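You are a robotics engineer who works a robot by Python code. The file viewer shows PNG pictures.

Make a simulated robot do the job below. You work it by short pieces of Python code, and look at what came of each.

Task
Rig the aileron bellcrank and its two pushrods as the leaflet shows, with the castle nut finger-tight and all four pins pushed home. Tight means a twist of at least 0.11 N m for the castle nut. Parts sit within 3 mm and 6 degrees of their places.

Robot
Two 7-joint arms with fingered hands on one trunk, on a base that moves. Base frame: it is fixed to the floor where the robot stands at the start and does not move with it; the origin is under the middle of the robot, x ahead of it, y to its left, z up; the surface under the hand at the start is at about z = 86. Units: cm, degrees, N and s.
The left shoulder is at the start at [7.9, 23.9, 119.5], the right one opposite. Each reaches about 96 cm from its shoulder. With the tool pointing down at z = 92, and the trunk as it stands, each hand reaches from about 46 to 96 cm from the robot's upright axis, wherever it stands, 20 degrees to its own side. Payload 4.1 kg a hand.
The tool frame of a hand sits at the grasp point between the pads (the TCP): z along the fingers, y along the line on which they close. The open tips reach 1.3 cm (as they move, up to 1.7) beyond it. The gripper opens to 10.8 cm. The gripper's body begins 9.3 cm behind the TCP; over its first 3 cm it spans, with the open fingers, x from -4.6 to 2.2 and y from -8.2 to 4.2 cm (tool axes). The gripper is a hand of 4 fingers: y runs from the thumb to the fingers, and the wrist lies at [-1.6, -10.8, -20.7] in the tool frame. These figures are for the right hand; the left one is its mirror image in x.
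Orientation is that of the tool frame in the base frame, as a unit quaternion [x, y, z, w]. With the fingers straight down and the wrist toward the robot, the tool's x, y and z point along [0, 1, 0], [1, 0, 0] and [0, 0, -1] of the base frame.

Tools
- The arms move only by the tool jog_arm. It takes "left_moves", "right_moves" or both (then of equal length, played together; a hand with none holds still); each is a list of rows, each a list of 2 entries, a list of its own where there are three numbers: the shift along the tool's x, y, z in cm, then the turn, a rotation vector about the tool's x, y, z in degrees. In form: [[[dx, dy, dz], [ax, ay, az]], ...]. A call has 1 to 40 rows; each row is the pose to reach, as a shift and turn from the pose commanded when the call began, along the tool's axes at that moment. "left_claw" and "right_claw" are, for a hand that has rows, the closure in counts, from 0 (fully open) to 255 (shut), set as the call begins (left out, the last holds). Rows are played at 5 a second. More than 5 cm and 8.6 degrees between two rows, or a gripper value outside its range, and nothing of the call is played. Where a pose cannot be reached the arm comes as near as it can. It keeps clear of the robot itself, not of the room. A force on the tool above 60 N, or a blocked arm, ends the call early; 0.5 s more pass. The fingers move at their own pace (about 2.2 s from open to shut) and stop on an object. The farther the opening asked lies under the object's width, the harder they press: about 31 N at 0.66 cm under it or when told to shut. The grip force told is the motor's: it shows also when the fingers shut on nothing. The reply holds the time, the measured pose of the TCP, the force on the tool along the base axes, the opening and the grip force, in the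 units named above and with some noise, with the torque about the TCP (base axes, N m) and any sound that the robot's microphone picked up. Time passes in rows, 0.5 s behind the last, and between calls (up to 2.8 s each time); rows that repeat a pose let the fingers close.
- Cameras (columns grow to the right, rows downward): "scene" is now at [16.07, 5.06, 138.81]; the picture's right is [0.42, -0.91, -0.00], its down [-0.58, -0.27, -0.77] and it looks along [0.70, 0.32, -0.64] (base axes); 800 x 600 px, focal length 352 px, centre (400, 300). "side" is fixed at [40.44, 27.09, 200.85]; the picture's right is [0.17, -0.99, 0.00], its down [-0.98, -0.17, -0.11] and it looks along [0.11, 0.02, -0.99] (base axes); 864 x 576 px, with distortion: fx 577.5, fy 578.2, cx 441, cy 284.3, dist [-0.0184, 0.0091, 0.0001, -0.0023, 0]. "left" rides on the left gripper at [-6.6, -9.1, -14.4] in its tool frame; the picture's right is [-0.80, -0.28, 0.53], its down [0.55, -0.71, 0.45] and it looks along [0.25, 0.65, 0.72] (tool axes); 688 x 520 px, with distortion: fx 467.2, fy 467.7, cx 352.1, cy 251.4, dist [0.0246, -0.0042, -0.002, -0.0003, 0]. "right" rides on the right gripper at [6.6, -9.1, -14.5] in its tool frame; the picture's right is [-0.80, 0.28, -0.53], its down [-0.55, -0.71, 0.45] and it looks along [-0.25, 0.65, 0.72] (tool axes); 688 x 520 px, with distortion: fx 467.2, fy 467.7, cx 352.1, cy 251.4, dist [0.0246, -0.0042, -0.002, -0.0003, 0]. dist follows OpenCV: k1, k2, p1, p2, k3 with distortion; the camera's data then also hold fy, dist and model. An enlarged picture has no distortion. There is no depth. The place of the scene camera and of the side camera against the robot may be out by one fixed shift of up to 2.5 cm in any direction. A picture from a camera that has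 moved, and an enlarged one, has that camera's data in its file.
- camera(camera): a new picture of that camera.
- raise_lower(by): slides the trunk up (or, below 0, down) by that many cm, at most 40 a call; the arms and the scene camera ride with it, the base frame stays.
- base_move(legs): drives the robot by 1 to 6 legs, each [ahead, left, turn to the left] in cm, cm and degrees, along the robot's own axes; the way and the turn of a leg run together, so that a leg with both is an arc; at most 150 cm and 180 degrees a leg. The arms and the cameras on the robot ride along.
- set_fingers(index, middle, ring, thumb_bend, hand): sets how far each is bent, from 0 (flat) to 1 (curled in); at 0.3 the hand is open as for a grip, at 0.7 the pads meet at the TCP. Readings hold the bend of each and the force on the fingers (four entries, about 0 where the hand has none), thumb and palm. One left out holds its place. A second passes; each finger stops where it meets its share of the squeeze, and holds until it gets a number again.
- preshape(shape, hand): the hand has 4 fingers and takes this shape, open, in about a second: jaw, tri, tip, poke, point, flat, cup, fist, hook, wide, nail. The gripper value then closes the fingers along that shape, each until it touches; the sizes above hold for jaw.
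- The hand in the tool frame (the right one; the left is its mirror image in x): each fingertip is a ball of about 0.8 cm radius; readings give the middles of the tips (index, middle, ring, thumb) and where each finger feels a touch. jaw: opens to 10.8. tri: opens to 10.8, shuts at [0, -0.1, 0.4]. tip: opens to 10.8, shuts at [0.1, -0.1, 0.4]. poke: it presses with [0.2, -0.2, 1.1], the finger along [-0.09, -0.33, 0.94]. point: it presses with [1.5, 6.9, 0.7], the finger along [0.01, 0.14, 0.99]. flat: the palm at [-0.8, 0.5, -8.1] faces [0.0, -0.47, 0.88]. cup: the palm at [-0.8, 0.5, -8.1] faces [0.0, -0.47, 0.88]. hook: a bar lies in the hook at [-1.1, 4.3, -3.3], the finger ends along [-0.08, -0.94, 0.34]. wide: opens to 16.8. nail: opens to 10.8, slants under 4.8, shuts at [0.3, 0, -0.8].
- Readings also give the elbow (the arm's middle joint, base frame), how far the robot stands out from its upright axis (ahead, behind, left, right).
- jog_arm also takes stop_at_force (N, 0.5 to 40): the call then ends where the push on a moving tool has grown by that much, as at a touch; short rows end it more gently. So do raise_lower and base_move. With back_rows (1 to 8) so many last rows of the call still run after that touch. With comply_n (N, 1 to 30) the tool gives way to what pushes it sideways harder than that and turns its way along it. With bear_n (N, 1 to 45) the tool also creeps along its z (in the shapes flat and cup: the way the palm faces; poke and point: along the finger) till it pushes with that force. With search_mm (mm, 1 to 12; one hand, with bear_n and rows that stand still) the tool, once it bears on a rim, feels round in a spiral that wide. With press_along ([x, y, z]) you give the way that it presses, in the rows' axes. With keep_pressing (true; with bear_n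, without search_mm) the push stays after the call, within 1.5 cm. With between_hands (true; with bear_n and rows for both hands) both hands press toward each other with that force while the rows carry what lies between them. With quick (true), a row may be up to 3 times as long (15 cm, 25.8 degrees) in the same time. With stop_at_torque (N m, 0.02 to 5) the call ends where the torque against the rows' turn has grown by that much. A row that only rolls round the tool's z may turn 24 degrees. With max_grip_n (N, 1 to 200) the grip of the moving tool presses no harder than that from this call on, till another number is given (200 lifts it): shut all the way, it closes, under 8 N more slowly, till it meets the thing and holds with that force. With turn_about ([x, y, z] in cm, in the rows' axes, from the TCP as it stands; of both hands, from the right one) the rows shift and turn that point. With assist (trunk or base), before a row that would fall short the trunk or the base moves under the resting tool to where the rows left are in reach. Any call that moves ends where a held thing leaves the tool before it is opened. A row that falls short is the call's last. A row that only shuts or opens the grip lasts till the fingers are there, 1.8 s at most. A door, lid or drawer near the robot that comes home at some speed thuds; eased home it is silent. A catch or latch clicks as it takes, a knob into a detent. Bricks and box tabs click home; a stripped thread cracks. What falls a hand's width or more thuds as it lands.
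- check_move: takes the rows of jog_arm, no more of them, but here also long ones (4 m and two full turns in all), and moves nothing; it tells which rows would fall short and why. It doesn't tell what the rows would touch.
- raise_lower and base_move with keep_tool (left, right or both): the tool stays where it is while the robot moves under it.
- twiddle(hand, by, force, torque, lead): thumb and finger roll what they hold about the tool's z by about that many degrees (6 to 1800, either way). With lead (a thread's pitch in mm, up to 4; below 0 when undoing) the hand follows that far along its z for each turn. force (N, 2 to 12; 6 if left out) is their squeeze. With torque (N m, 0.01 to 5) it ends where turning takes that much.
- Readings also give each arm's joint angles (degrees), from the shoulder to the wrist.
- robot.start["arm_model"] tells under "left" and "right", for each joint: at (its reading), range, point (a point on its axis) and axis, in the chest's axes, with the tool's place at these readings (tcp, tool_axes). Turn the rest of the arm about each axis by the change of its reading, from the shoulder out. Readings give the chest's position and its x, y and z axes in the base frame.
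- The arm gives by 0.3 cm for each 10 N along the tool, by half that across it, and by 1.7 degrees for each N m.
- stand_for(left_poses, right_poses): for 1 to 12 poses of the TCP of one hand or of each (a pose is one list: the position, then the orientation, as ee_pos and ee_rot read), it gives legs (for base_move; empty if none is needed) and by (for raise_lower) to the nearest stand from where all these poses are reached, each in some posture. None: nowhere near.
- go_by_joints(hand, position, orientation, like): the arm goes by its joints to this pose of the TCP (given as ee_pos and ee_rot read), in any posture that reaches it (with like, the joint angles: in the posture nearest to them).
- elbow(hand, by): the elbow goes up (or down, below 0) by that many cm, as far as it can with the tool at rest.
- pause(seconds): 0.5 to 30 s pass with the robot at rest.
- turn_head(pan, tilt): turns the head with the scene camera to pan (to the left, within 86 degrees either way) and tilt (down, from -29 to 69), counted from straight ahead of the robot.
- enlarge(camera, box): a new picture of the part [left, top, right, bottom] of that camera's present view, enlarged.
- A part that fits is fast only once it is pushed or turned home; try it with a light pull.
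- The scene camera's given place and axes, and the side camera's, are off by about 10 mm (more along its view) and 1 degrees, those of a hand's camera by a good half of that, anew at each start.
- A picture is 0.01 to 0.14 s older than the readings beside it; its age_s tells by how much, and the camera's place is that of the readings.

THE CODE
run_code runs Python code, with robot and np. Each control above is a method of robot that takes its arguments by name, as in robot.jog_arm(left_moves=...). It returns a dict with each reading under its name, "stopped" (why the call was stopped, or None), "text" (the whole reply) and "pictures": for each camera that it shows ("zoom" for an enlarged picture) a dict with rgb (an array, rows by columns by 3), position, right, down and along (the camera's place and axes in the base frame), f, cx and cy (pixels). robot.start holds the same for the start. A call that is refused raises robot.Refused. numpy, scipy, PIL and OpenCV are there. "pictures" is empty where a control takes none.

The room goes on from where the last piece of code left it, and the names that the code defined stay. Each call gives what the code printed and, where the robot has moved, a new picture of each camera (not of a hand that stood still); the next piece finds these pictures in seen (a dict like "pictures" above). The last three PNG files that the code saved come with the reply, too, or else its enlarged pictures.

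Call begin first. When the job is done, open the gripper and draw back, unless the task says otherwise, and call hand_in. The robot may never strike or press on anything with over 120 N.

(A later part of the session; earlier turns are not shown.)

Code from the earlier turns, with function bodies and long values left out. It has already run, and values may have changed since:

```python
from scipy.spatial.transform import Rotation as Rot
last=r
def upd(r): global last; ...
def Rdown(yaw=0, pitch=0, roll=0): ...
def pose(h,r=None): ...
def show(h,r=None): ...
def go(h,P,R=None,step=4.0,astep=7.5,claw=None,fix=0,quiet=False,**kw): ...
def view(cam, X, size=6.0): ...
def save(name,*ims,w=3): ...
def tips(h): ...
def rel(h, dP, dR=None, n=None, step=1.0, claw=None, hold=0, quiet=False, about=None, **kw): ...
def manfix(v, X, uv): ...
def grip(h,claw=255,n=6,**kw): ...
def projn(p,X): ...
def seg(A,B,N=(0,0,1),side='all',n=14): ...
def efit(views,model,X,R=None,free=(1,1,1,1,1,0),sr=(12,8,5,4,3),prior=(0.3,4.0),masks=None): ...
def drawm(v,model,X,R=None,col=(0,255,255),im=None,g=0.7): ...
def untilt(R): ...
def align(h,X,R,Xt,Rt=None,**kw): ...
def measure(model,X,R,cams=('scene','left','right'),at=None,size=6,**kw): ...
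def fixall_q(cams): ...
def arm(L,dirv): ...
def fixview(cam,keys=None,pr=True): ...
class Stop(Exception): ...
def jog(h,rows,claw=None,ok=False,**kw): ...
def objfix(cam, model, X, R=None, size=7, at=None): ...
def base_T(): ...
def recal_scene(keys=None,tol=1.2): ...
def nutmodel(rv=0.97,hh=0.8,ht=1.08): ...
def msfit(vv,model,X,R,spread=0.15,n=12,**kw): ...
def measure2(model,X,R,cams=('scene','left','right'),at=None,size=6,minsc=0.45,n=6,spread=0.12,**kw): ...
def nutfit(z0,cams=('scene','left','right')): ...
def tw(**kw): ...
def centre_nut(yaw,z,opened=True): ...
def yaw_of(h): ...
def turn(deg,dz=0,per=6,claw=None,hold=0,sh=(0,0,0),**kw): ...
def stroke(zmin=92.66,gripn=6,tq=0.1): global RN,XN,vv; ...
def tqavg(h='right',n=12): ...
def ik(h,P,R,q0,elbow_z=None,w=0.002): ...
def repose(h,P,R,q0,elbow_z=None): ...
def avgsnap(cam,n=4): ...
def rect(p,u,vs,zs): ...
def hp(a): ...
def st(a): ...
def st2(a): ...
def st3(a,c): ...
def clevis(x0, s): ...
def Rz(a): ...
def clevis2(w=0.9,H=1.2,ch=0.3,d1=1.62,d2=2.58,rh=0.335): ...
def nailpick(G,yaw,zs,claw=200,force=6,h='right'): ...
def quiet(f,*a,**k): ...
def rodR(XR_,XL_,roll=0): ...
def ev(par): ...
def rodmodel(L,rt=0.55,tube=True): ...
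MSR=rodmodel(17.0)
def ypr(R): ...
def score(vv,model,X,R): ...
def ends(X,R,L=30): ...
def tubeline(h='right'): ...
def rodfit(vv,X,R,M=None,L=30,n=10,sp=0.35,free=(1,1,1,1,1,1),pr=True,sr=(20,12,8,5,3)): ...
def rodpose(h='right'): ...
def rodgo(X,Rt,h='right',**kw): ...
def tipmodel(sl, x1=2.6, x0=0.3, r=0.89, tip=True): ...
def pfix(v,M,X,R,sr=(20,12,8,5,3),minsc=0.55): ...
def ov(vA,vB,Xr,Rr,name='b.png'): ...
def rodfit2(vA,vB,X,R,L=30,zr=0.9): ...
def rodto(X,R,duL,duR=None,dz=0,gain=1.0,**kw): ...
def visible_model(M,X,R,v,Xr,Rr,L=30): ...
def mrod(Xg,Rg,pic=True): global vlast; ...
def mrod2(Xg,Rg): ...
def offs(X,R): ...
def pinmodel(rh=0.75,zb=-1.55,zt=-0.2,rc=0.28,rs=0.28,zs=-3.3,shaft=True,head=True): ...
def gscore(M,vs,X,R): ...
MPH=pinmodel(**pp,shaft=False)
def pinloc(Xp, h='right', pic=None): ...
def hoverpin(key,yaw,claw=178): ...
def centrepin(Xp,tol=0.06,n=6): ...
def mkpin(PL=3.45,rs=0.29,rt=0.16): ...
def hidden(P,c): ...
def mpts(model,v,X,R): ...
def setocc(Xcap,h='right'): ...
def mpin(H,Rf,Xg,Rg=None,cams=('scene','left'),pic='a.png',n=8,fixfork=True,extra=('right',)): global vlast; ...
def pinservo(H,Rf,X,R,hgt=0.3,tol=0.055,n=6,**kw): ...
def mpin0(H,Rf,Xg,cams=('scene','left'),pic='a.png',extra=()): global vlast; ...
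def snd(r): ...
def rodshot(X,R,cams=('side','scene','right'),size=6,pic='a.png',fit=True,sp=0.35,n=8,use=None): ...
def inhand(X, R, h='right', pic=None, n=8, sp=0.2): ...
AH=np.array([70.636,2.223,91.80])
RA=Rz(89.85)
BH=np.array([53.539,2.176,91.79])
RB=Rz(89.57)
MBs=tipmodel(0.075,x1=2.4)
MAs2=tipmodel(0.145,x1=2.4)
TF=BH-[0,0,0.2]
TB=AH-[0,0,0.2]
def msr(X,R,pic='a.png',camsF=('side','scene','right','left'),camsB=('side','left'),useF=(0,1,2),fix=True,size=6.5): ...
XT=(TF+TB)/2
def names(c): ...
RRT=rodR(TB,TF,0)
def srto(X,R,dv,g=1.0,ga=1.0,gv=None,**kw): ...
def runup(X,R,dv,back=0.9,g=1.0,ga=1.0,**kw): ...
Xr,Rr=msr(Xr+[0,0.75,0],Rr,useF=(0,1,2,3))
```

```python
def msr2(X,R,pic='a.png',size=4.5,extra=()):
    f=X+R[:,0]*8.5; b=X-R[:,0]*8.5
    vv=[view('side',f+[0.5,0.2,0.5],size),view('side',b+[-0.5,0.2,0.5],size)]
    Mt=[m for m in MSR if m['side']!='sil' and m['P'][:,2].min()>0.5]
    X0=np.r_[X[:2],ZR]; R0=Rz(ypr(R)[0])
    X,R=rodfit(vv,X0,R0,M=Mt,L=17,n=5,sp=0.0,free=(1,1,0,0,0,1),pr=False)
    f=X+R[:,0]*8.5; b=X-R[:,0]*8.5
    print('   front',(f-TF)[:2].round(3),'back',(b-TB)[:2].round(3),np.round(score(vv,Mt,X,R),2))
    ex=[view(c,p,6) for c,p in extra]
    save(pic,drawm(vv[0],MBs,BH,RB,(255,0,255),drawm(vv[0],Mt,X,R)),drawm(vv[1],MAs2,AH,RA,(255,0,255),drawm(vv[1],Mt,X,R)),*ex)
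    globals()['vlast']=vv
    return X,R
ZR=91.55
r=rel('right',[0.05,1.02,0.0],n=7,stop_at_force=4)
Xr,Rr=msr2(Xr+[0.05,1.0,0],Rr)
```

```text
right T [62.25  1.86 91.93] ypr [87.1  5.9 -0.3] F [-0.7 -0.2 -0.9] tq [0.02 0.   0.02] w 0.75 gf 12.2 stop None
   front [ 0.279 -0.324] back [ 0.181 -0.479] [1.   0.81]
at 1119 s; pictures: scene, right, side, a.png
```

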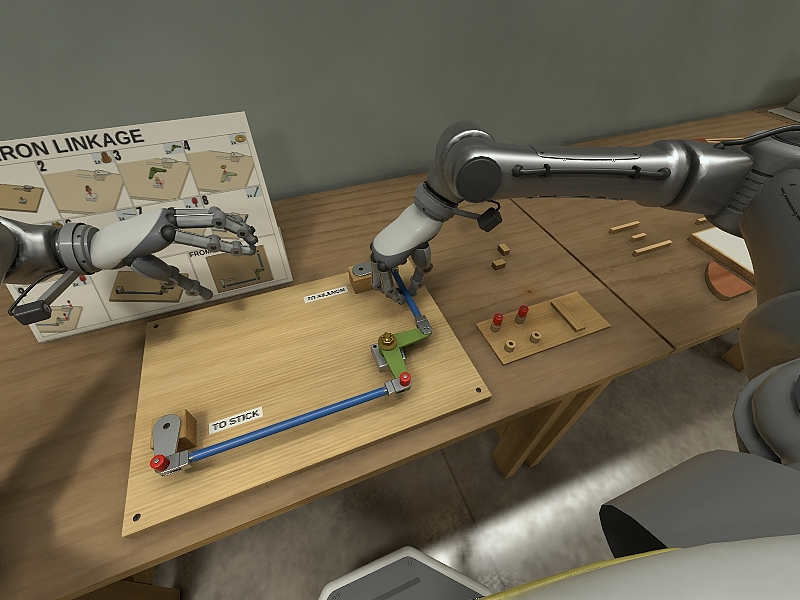

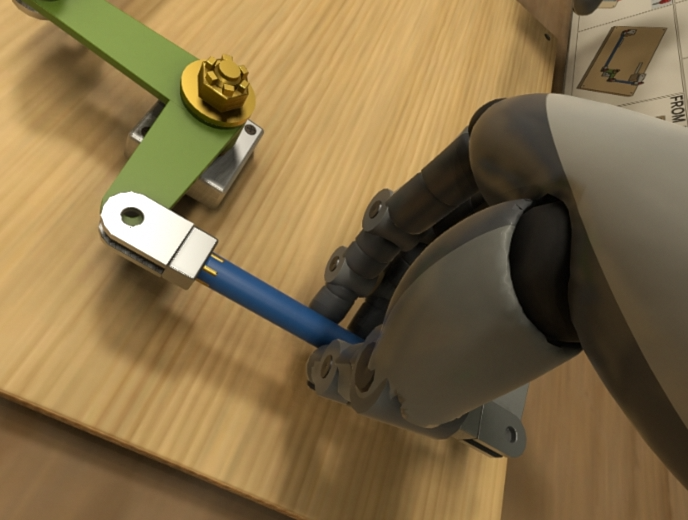

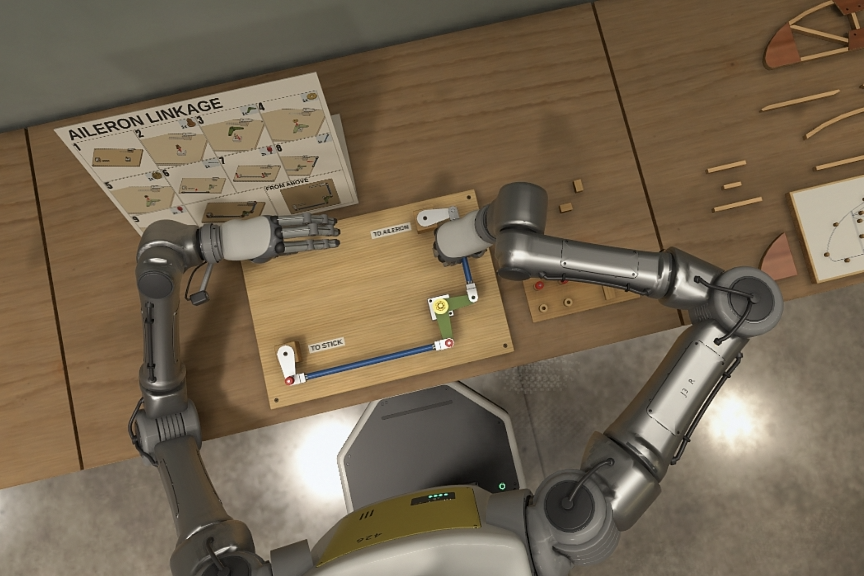

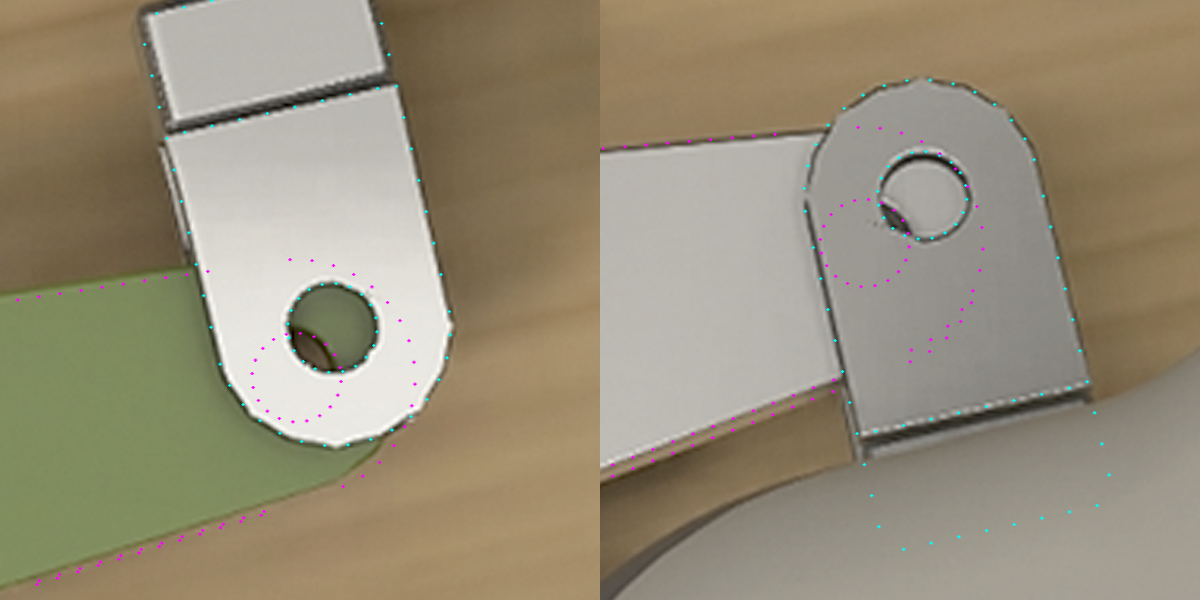

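```python
MBe=tipmodel(0.075,x0=1.3,x1=4.0,tip=False); MAe=tipmodel(0.145,x0=1.3,x1=3.4,tip=False)
PVB=np.array([53.632,8.212]); PVA=np.array([70.63,7.21])
def plates(pr=True):
    # the two free holes from their arms' edges, turning about the pivots
    global BH,RB,AH,RA,TF,TB,XT,RRT
    out=[]
    for H,Rm,M,pv in ((BH,RB,MBe,PVB),(AH,RA,MAe,PVA)):
        v=view('side',H+[0,2.4,0],5); Mt=[m for m in M if m['P'][:,2].min()>-0.1]
        X1,_=quiet(efit,[v],Mt,H,Rm,free=(1,0,0,0,0,0),sr=(15,8,5,3),prior=(0.5,4))
        out.append((X1-H)[0])
    return out
def turnplate(H,Rm,pv,du):
    a=du/ (pv[1]-H[1]); Q=Rz(np.degrees(a)); p=np.r_[pv,H[2]]; return p+Q@(H-p),Q@Rm
def replates():
    global BH,RB,AH,RA,TF,TB,XT,RRT
    for it in range(2):
        o=plates(); BH,RB=turnplate(BH,RB,PVB,o[0]*6.04/(6.04-2.65)); AH,RA=turnplate(AH,RA,PVA,o[1]*4.99/(4.99-2.35))
    TF=BH-[0,0,.2]; TB=AH-[0,0,.2]; XT=(TF+TB)/2; RRT=rodR(TB,TF,0); print('BH',BH.round(3),'AH',AH.round(3),'dist',np.linalg.norm(AH-BH).round(3))
print(plates())
r=rel('right',[-0.05,0.22,0.0],[0,0,0.25],about=Xr,n=3,stop_at_force=4)
Xr,Rr=msr2(Xr+[-0.15,0.2,0],Rr); print(plates())
```

```text
[np.float64(0.052236528081571976), np.float64(-0.032073785773533814)]
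right T [62.08  2.22 91.97] ypr [87.1  5.9 -0.3] F [-0.3 -0.2 -1.4] tq [-0.02 -0.04  0.01] w 0.76 gf 12.2 stop None
   front [0.196 0.066] back [ 0.097 -0.244] [0.99 0.82]
[np.float64(0.054509942583841564), np.float64(-0.03334135149005135)]
at 1120 s; pictures: scene, side, a.png
```

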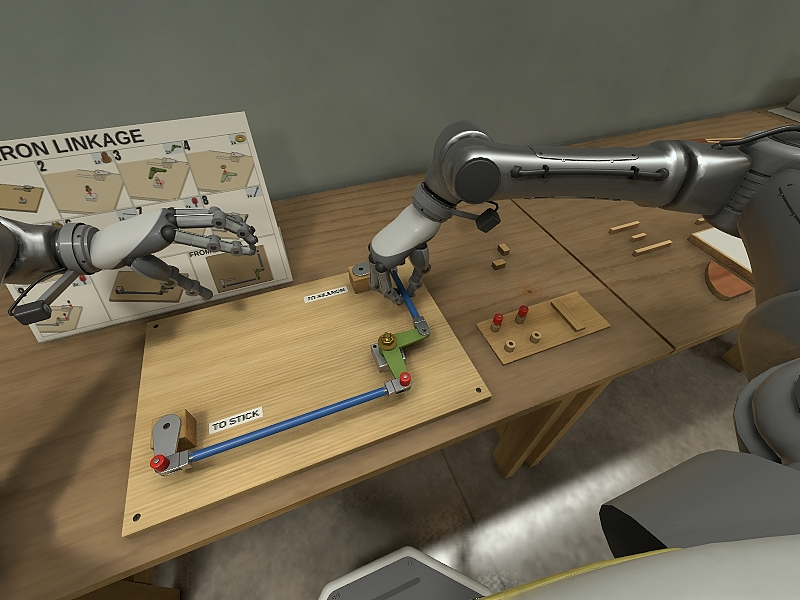

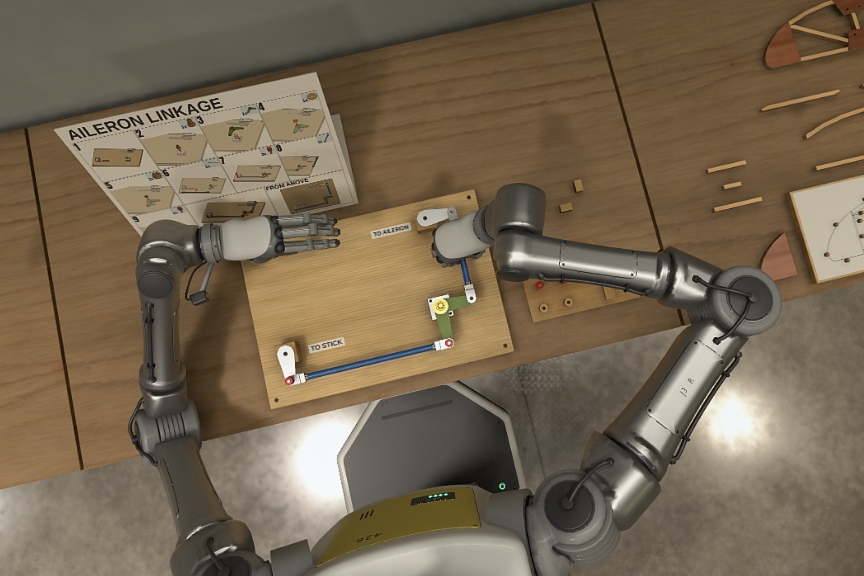

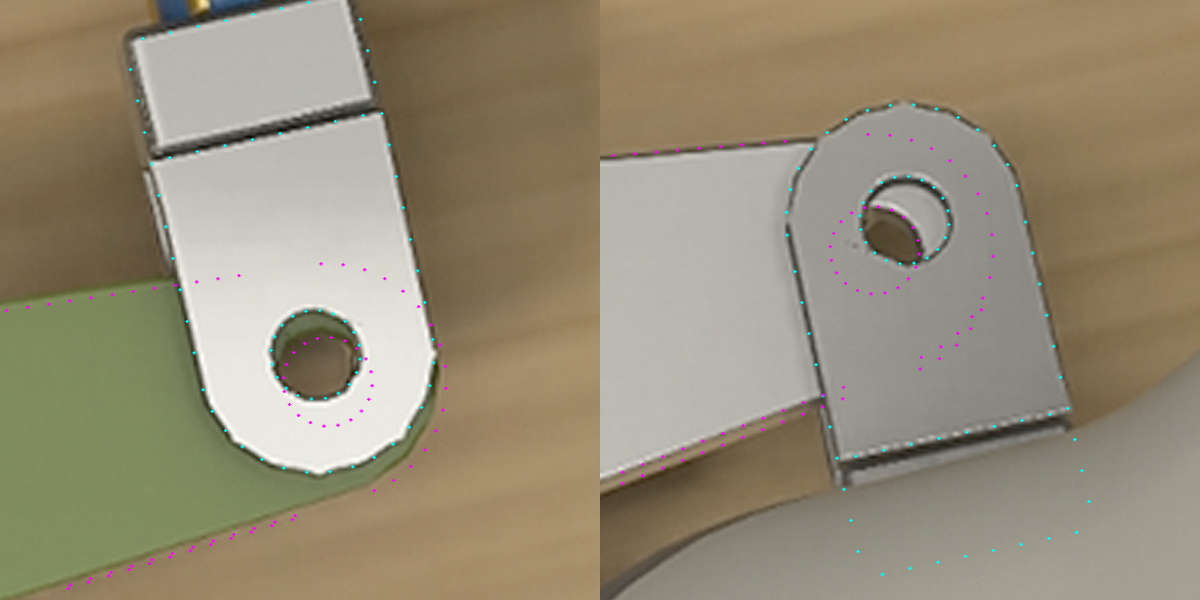

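```python
BH,RB=turnplate(BH,RB,PVB,0.08); TF=BH-[0,0,.2]; XT=(TF+TB)/2; RRT=rodR(TB,TF,0); print(BH.round(3))
r=rel('right',[-0.08,0.06,0.0],[0,0,0.9],about=Xr,n=3,stop_at_force=4)
Xr,Rr=msr2(Xr+[-0.08,0.06,0],Rz(0.9)@Rr); print(plates())
```

```text
[53.619  2.175 91.79 ]
right T [62.09  2.13 91.9 ] ypr [88.1  6.  -0. ] F [-0.4 -0.1 -0.4] tq [-0.01  0.   -0.01] w 0.76 gf 11.9 stop None
   front [ 0.058 -0.126] back [ 0.04  -0.033] [0.99 0.8 ]
[np.float64(0.011228598534465561), np.float64(-0.03338316556117604)]
at 1122 s; pictures: scene, side, a.png
```

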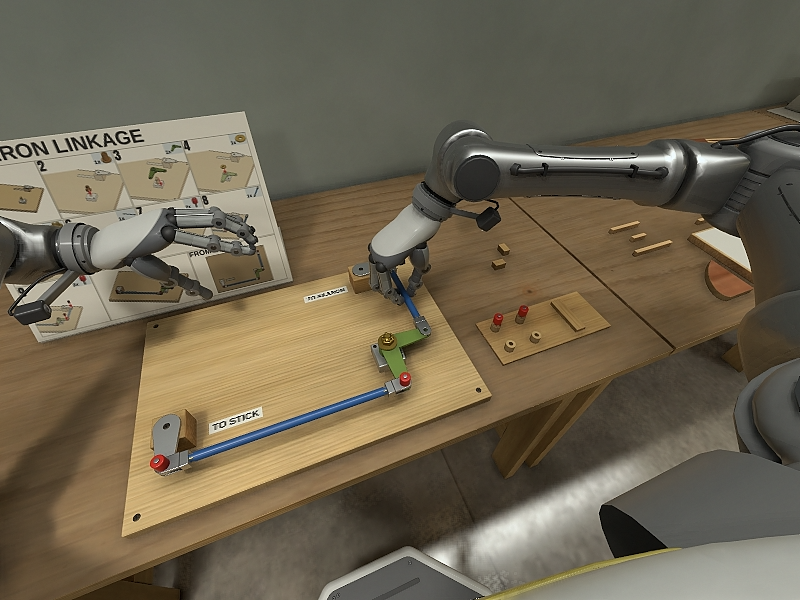

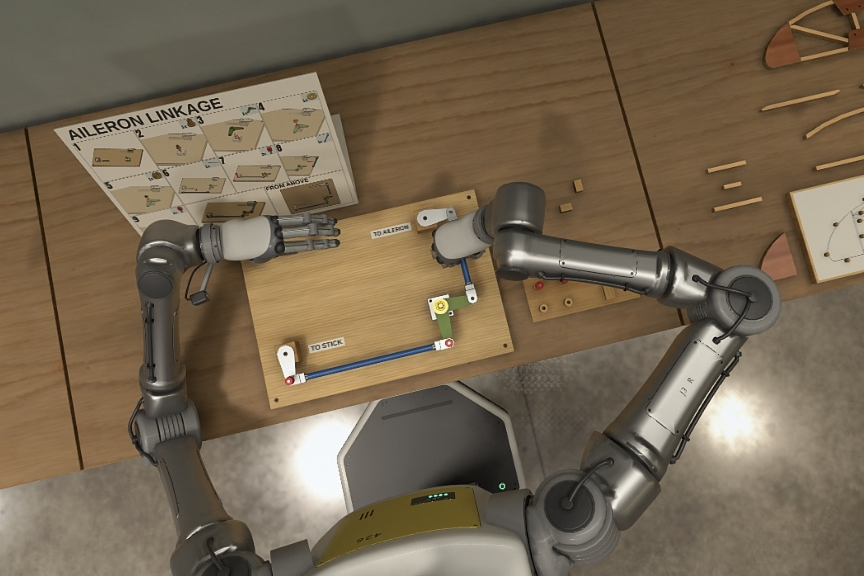

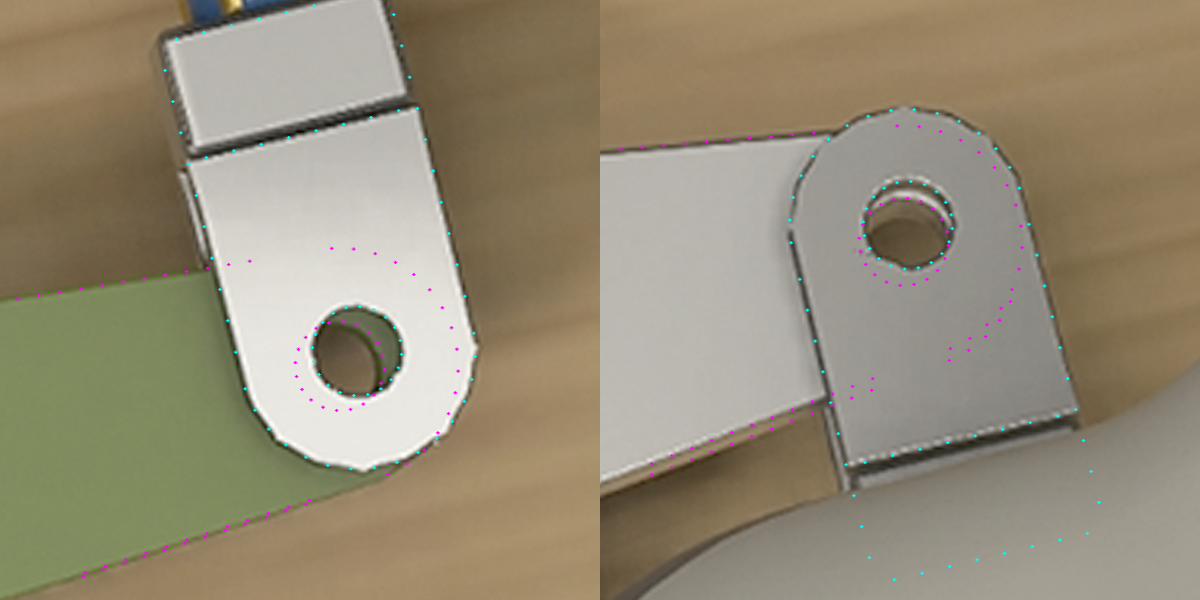

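```python
r=rel('right',[-0.04,0.07,0.0],n=2,stop_at_force=4)
Xr,Rr=msr2(Xr+[-0.04,0.07,0],Rr)
grip('right',255,5,max_grip_n=4)
Xr,Rr=msr2(Xr,Rr); print(plates())
```

```text
right T [62.01  2.19 91.88] ypr [88.1  5.8 -0.1] F [-0.5 -0.9 -0.6] tq [-0.01 -0.02  0.  ] w 0.7 gf 12.0 stop None
   front [-0.063 -0.073] back [-0.081  0.042] [0.99 0.82]
right T [62.01  2.19 91.88] ypr [88.1  5.8 -0.1] F [-0.   0.1  0. ] tq [-0.02 -0.01 -0.01] w 0.88 gf 3.5 stop None
   tips [[0.86, 1.08, 0.43], [-0.04, -1.28, 0.27]] [2.2, 1.6, 0.0, 0.1, 3.6, 0.0]
   front [-0.045 -0.095] back [-0.064  0.077] [0.99 0.79]
[np.float64(0.007859736659071359), np.float64(-0.03298663572711291)]
at 1124 s; pictures: scene, side, a.png
```

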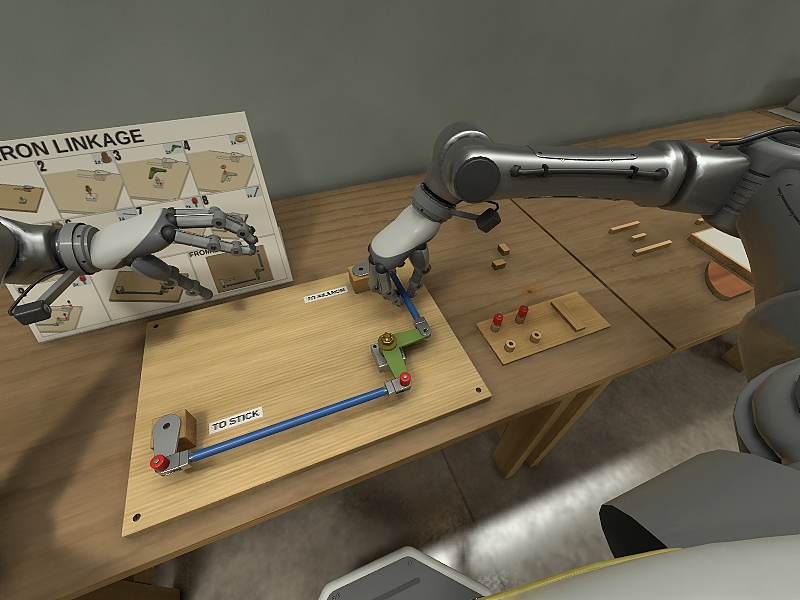

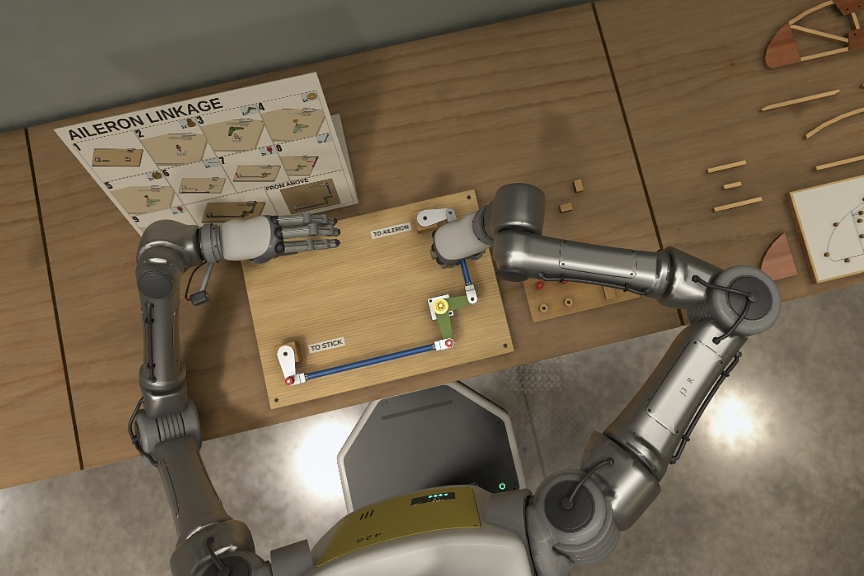

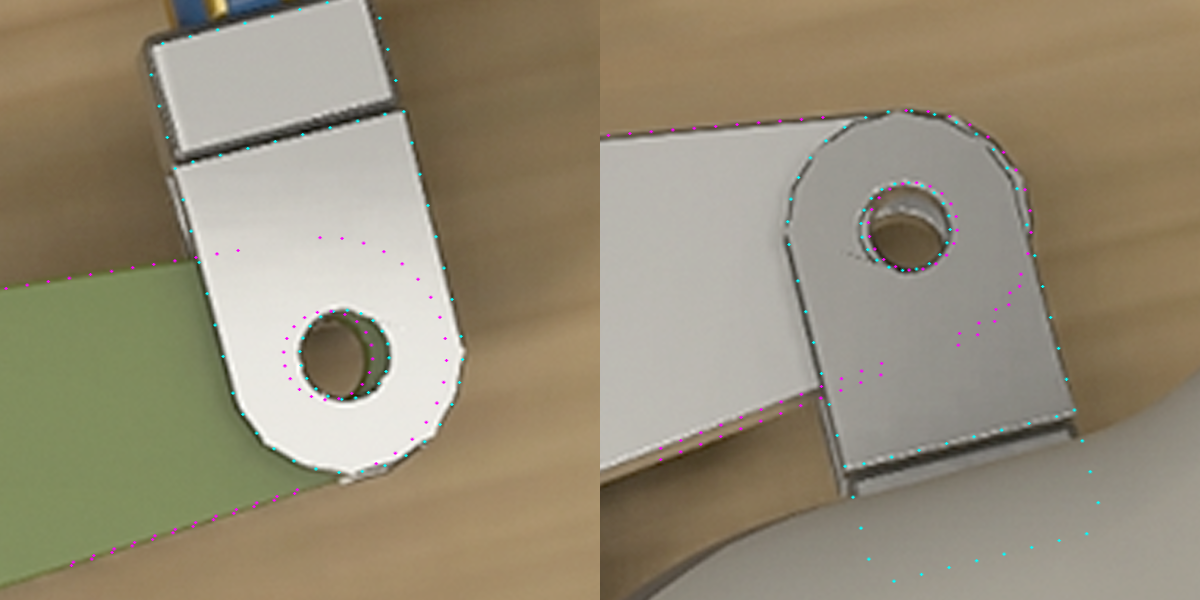

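```python
r=rel('right',[0.02,0.0,0.0],[0,0,-0.35],about=Xr,n=2,stop_at_force=4)
Xr,Rr=msr2(Xr,Rz(-0.4)@Rr); print(plates())
```

```text
right T [62.02  2.18 91.89] ypr [88.1  5.8 -0.1] F [ 0.8 -0.1 -0.7] tq [-0.02 -0.    0.02] w 0.83 gf 3.8 stop None
   front [-0.053 -0.108] back [-0.072  0.075] [0.98 0.8 ]
[np.float64(0.005542080980880826), np.float64(-0.03348162433931634)]
at 1125 s; pictures: scene, side, a.png
```

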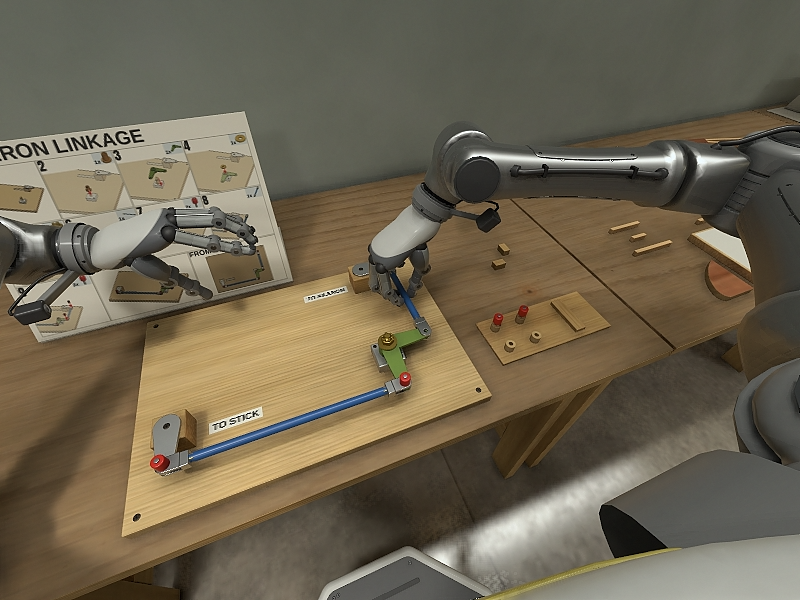

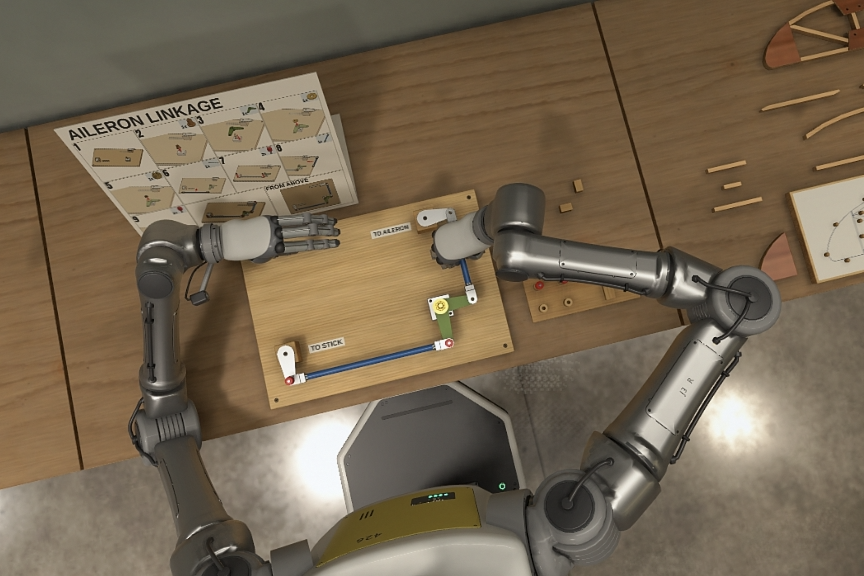

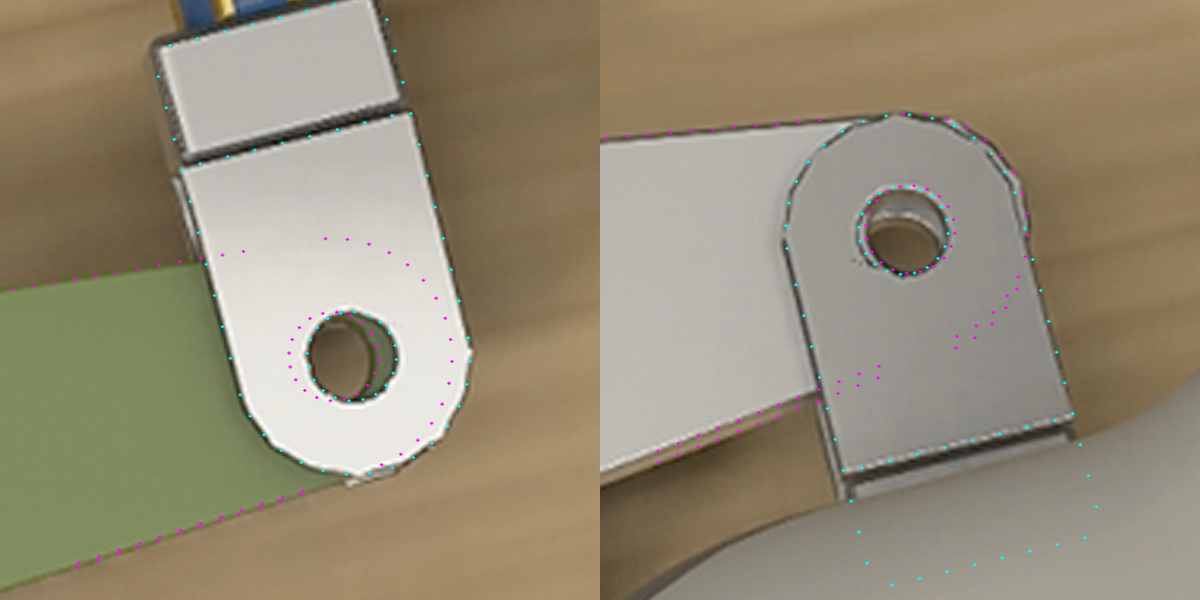

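```python
for k in range(5):
    f=Xr+Rr[:,0]*8.5-TF; b=Xr-Rr[:,0]*8.5-TB; e=(f+b)/2; dy=np.degrees((b[1]-f[1])/17)
    if max(abs(f[1]),abs(b[1]))<0.05 and abs(e[0])<0.045: break
    d=np.r_[-e[:2]*0.6,0]; d[np.abs(d)<0.012]=0
    r=rel('right',d,[0,0,-np.clip(dy*0.6,-.35,.35) if abs(dy)>0.2 else 0],about=Xr,n=2,stop_at_force=4)
    Xr,Rr=msr2(Xr,Rr)
print(plates())
```

```text
right T [61.93  2.35 91.77] ypr [87.6  6.  -0.1] F [ 0.4 -0.7 -0.2] tq [-0.01 -0.01  0.04] w 0.83 gf 4.0 stop None
   front [-0.001  0.028] back [-0.018  0.116] [0.98 0.81]
right T [62.13  2.16 91.92] ypr [87.6  6.  -0.1] F [ 0.   0.3 -0.7] tq [-0.01  0.01  0.01] w 0.83 gf 4.2 stop None
   front [0.005 0.045] back [-0.012  0.099] [0.99 0.78]
right T [62.12  2.19 91.92] ypr [87.6  6.  -0.1] F [-1.1 -0.2 -0.6] tq [ 0.04 -0.02  0.  ] w 0.86 gf 3.3 stop None
   front [0.044 0.018] back [0.027 0.044] [1.   0.82]
[np.float64(0.0057598413786053015), np.float64(-0.03318299278005554)]
at 1128 s; pictures: scene, side, a.png
```

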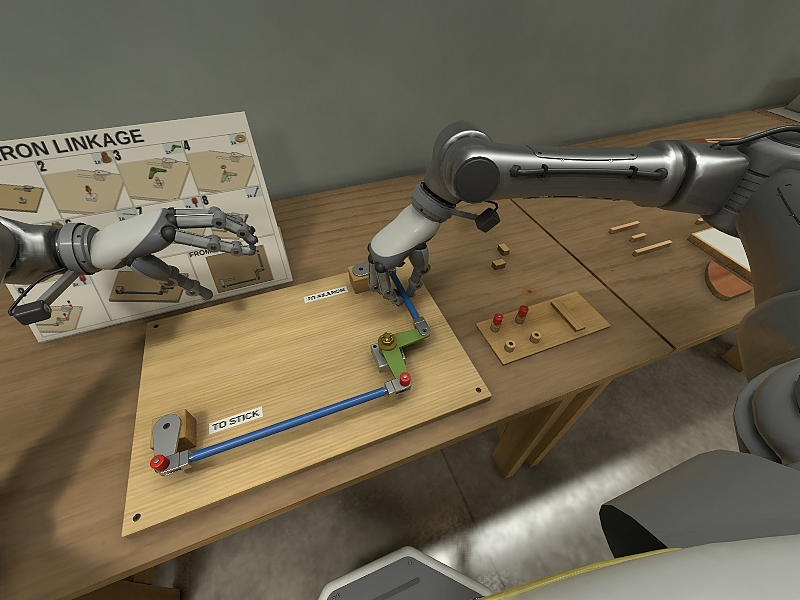

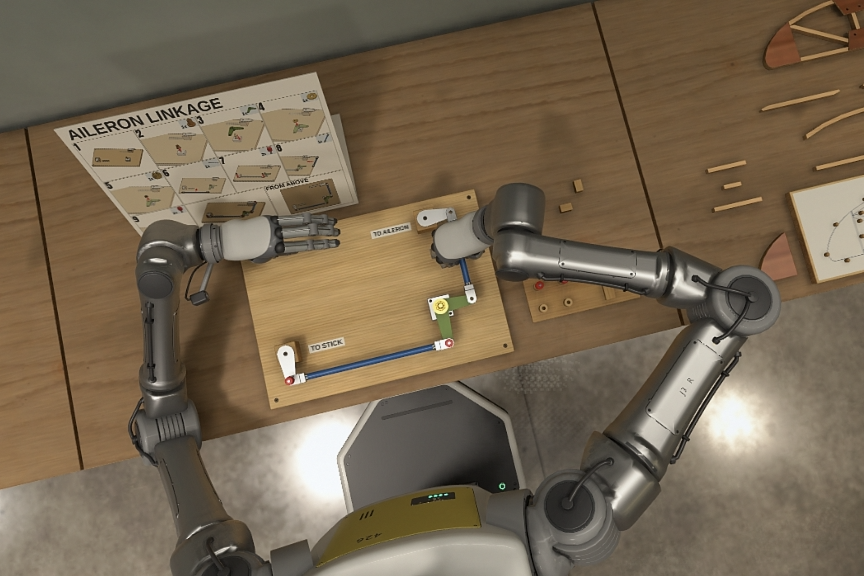

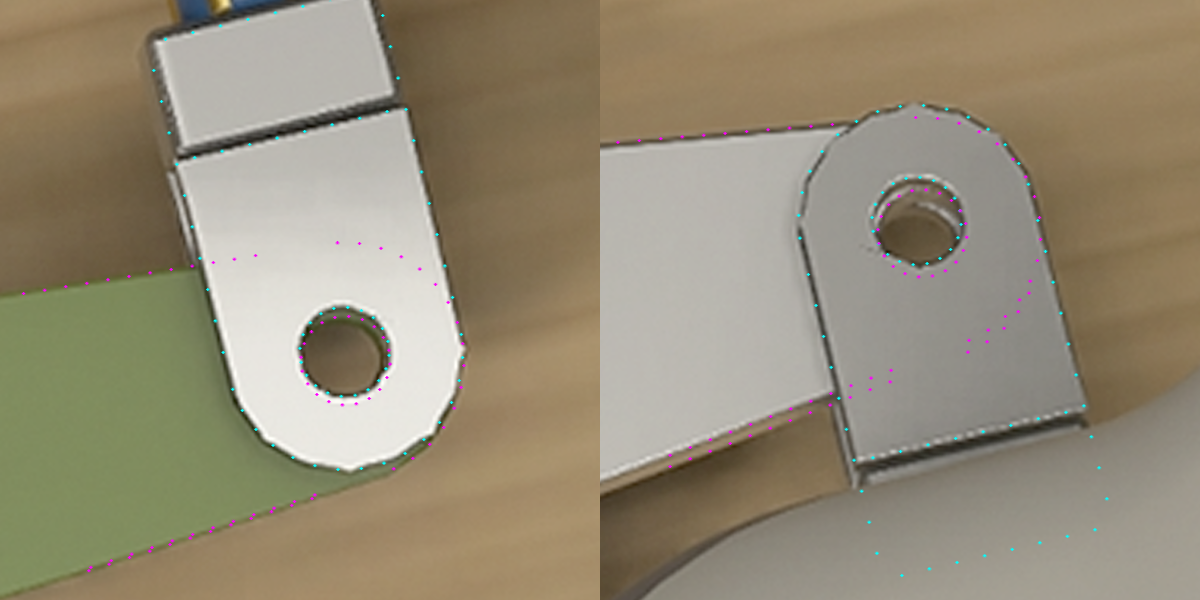

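```python
grip('right',255,4,max_grip_n=1.5)
Xr,Rr=msr2(Xr,Rr)
grip('right',205,6)
Xr,Rr=msr2(Xr,Rr); print(plates(),tips('right'))
```

```text
right T [62.13  2.18 91.92] ypr [87.6  6.  -0.1] F [-0.1  0.1 -0.3] tq [0.01 0.01 0.02] w 0.88 gf 1.5 stop None
   tips [[1.02, 1.08, 0.39], [-0.04, -1.36, 0.29]] [1.0, 0.8, 0.0, 0.1, 1.9, 0.1]
   front [0.045 0.016] back [0.028 0.068] [0.99 0.81]
right T [62.12  2.19 91.93] ypr [87.6  6.  -0.1] F [-0.1  0.1  0.2] tq [ 0.02  0.02 -0.02] w 1.93 gf 0.0 stop None
   tips [[1.07, 1.83, 0.36], [-0.13, -1.97, 0.31]] [0.0, 0.0, 0.1, 0.0, 0.0, 0.0]
   front [0.046 0.01 ] back [0.028 0.068] [1.   0.81]
[np.float64(0.005446259152783739), np.float64(-0.03322080285948914)] [[ 1.07  1.83  0.36]
 [-0.92  1.77  0.44]
 [-2.72 -0.72 -6.01]
 [-0.13 -1.97  0.31]]
at 1131 s; pictures: scene, right, side, a.png
```

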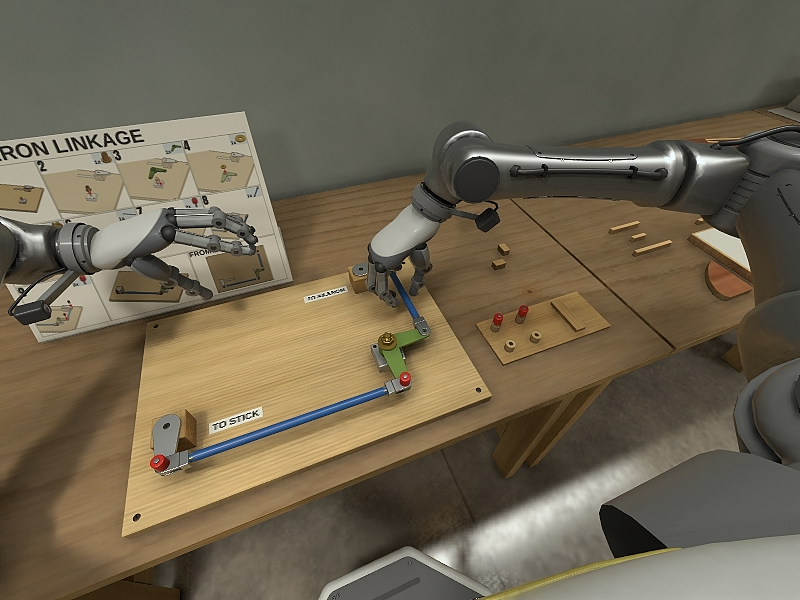

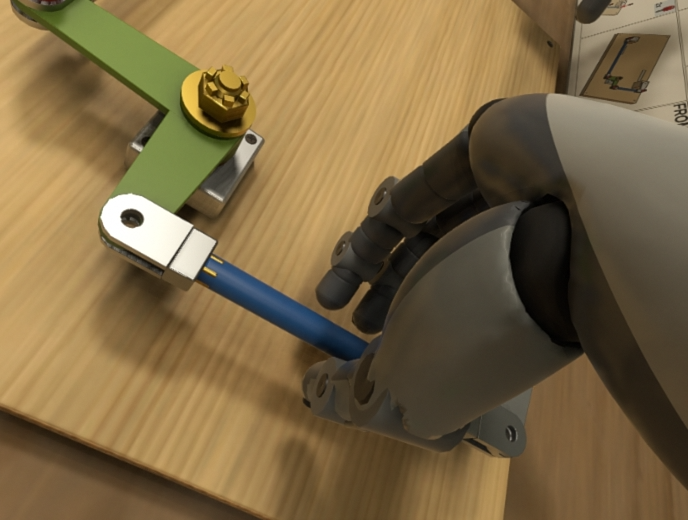

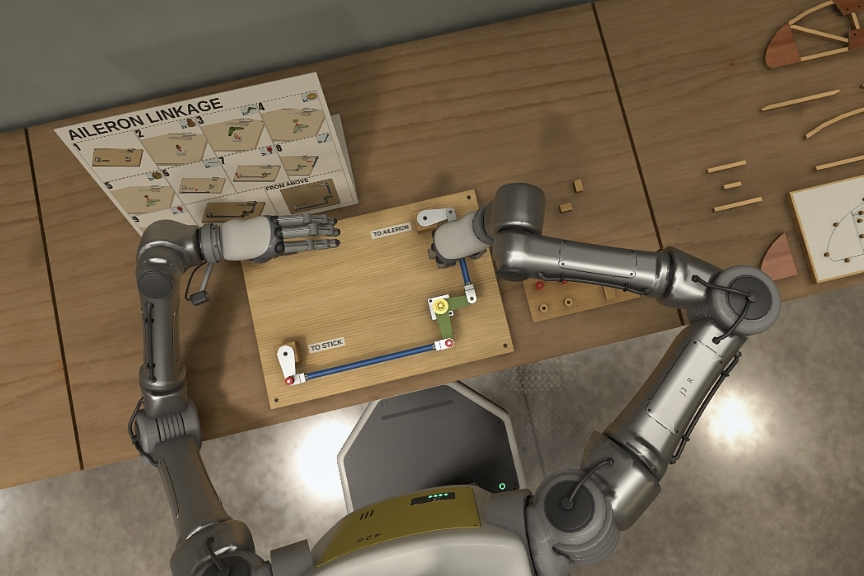

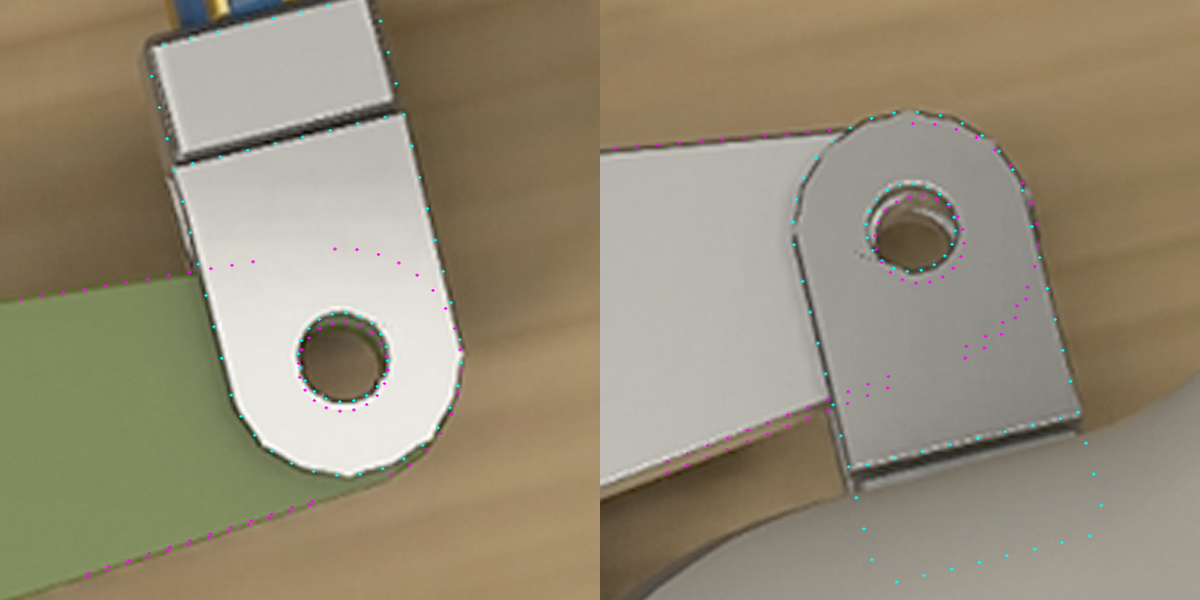

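```python
grip('right',180,5,max_grip_n=8)
P,R=pose('right'); rel('right',-R[:,2]*2.0,step=0.7)
rel('right',[0,0,7],step=1.5)
go('right',[66,-8,103],Rdown(60),step=2.5,astep=5)
rel('left',[0,0,3],step=1.5)
Xr,Rr=msr2(Xr,Rr)
r=upd(robot.base_move(legs=[[-16.6,0,0]])); print(r['stopped'],base_T())
r=upd(robot.turn_head(pan=-18,tilt=40))
r=upd(robot.preshape(shape='tip',hand='right')); grip('right',175,6)
go('left',[66,27.5,101.5],Rdown(-95,-44),step=2.5)
go('right',[53.3,-11.3,98],Rdown(35),step=2.5,astep=5)
Xp,G=hoverpin('p1',35)
X1,P,R,v=pinloc(Xp)
print('pin',X1.round(3),'P',P.round(2),'in tool',(R.T@(X1-[0,0,.72]-P)).round(2))
save('b.png',drawm(v,MPH,X1,np.eye(3)))
```

```text
right T [62.12  2.19 91.93] ypr [87.6  6.  -0.1] F [ 0.1 -0.1 -0.2] tq [-0.02 -0.02  0.02] w 2.87 gf 0.0 stop None
   tips [[1.05, 2.3, 0.38], [-0.23, -2.41, 0.44]] [0.1, 0.0, 0.0, 0.0, 0.0, 0.1]
right T [62.08  2.48 93.65] ypr [87.6  6.  -0.1] F [-0.3 -0.6 -0.8] tq [-0.03 -0.01  0.  ] w 2.87 gf 0.0 stop None
right T [ 62.03   2.2  100.85] ypr [87.6  6.  -0.1] F [-0.8  0.2  0.2] tq [ 0.    0.01 -0.01] w 2.87 gf 0.0 stop None
right T [ 65.94  -7.73 103.03] ypr [59.6 -0.2  0.5] F [-0.  -0.5  0.1] tq [0.   0.   0.03] w 2.87 gf 0.1 stop None
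left T [ 68.68  27.65 102.85] ypr [-95.  -43.7   0.3] F [ 0.4 -0.4 -0.1] tq [-0.04 -0.01  0.  ] w 10.55 gf 0.0 stop None
   front [0.045 0.01 ] back [0.027 0.066] [1.   0.96]
None (array([-5.869, 21.119]), np.float64(-0.08963142262394186))
right T [ 49.69  -7.74 103.09] ypr [59.6 -0.1  0.4] F [ 0.1  0.2 -0. ] tq [ 0.02 -0.04  0.  ] w 3.24 gf 0.1 stop None
   tips [[0.02, 2.47, 0.52], [-0.23, -2.51, 0.3]] [0.0, 0.0, 0.0, 0.0, 0.0, 0.0]
left T [ 66.01  27.7  101.35] ypr [-95.  -44.   -0.3] F [-0.3 -0.3  0.2] tq [ 0.01  0.03 -0.05] w 10.55 gf 0.0 stop None
right T [ 53.23 -11.2   98.09] ypr [34.9 -0.1 -0.1] F [-0.  -0.1 -0.4] tq [ 0.02 -0.02 -0.01] w 3.24 gf 0.0 stop None
right T [ 53.25 -11.41  93.53] ypr [35.2 -0.3 -0.2] F [0.5 0.4 0.6] tq [ 0.02 -0.02 -0.02] w 3.06 gf 0.2 stop None
right T [ 53.46 -11.4   91.97] ypr [35.1  0.5  0.1] F [-0.1  0.9  0.3] tq [0.02 0.02 0.  ] w 3.06 gf 0.0 stop None
pin [ 53.288 -11.307  90.126] P [ 53.44 -11.41  91.86] in tool [ 0.17 -0.04  2.46]
at 1150 s; pictures: scene, right, left, side, a.png, b.png
```

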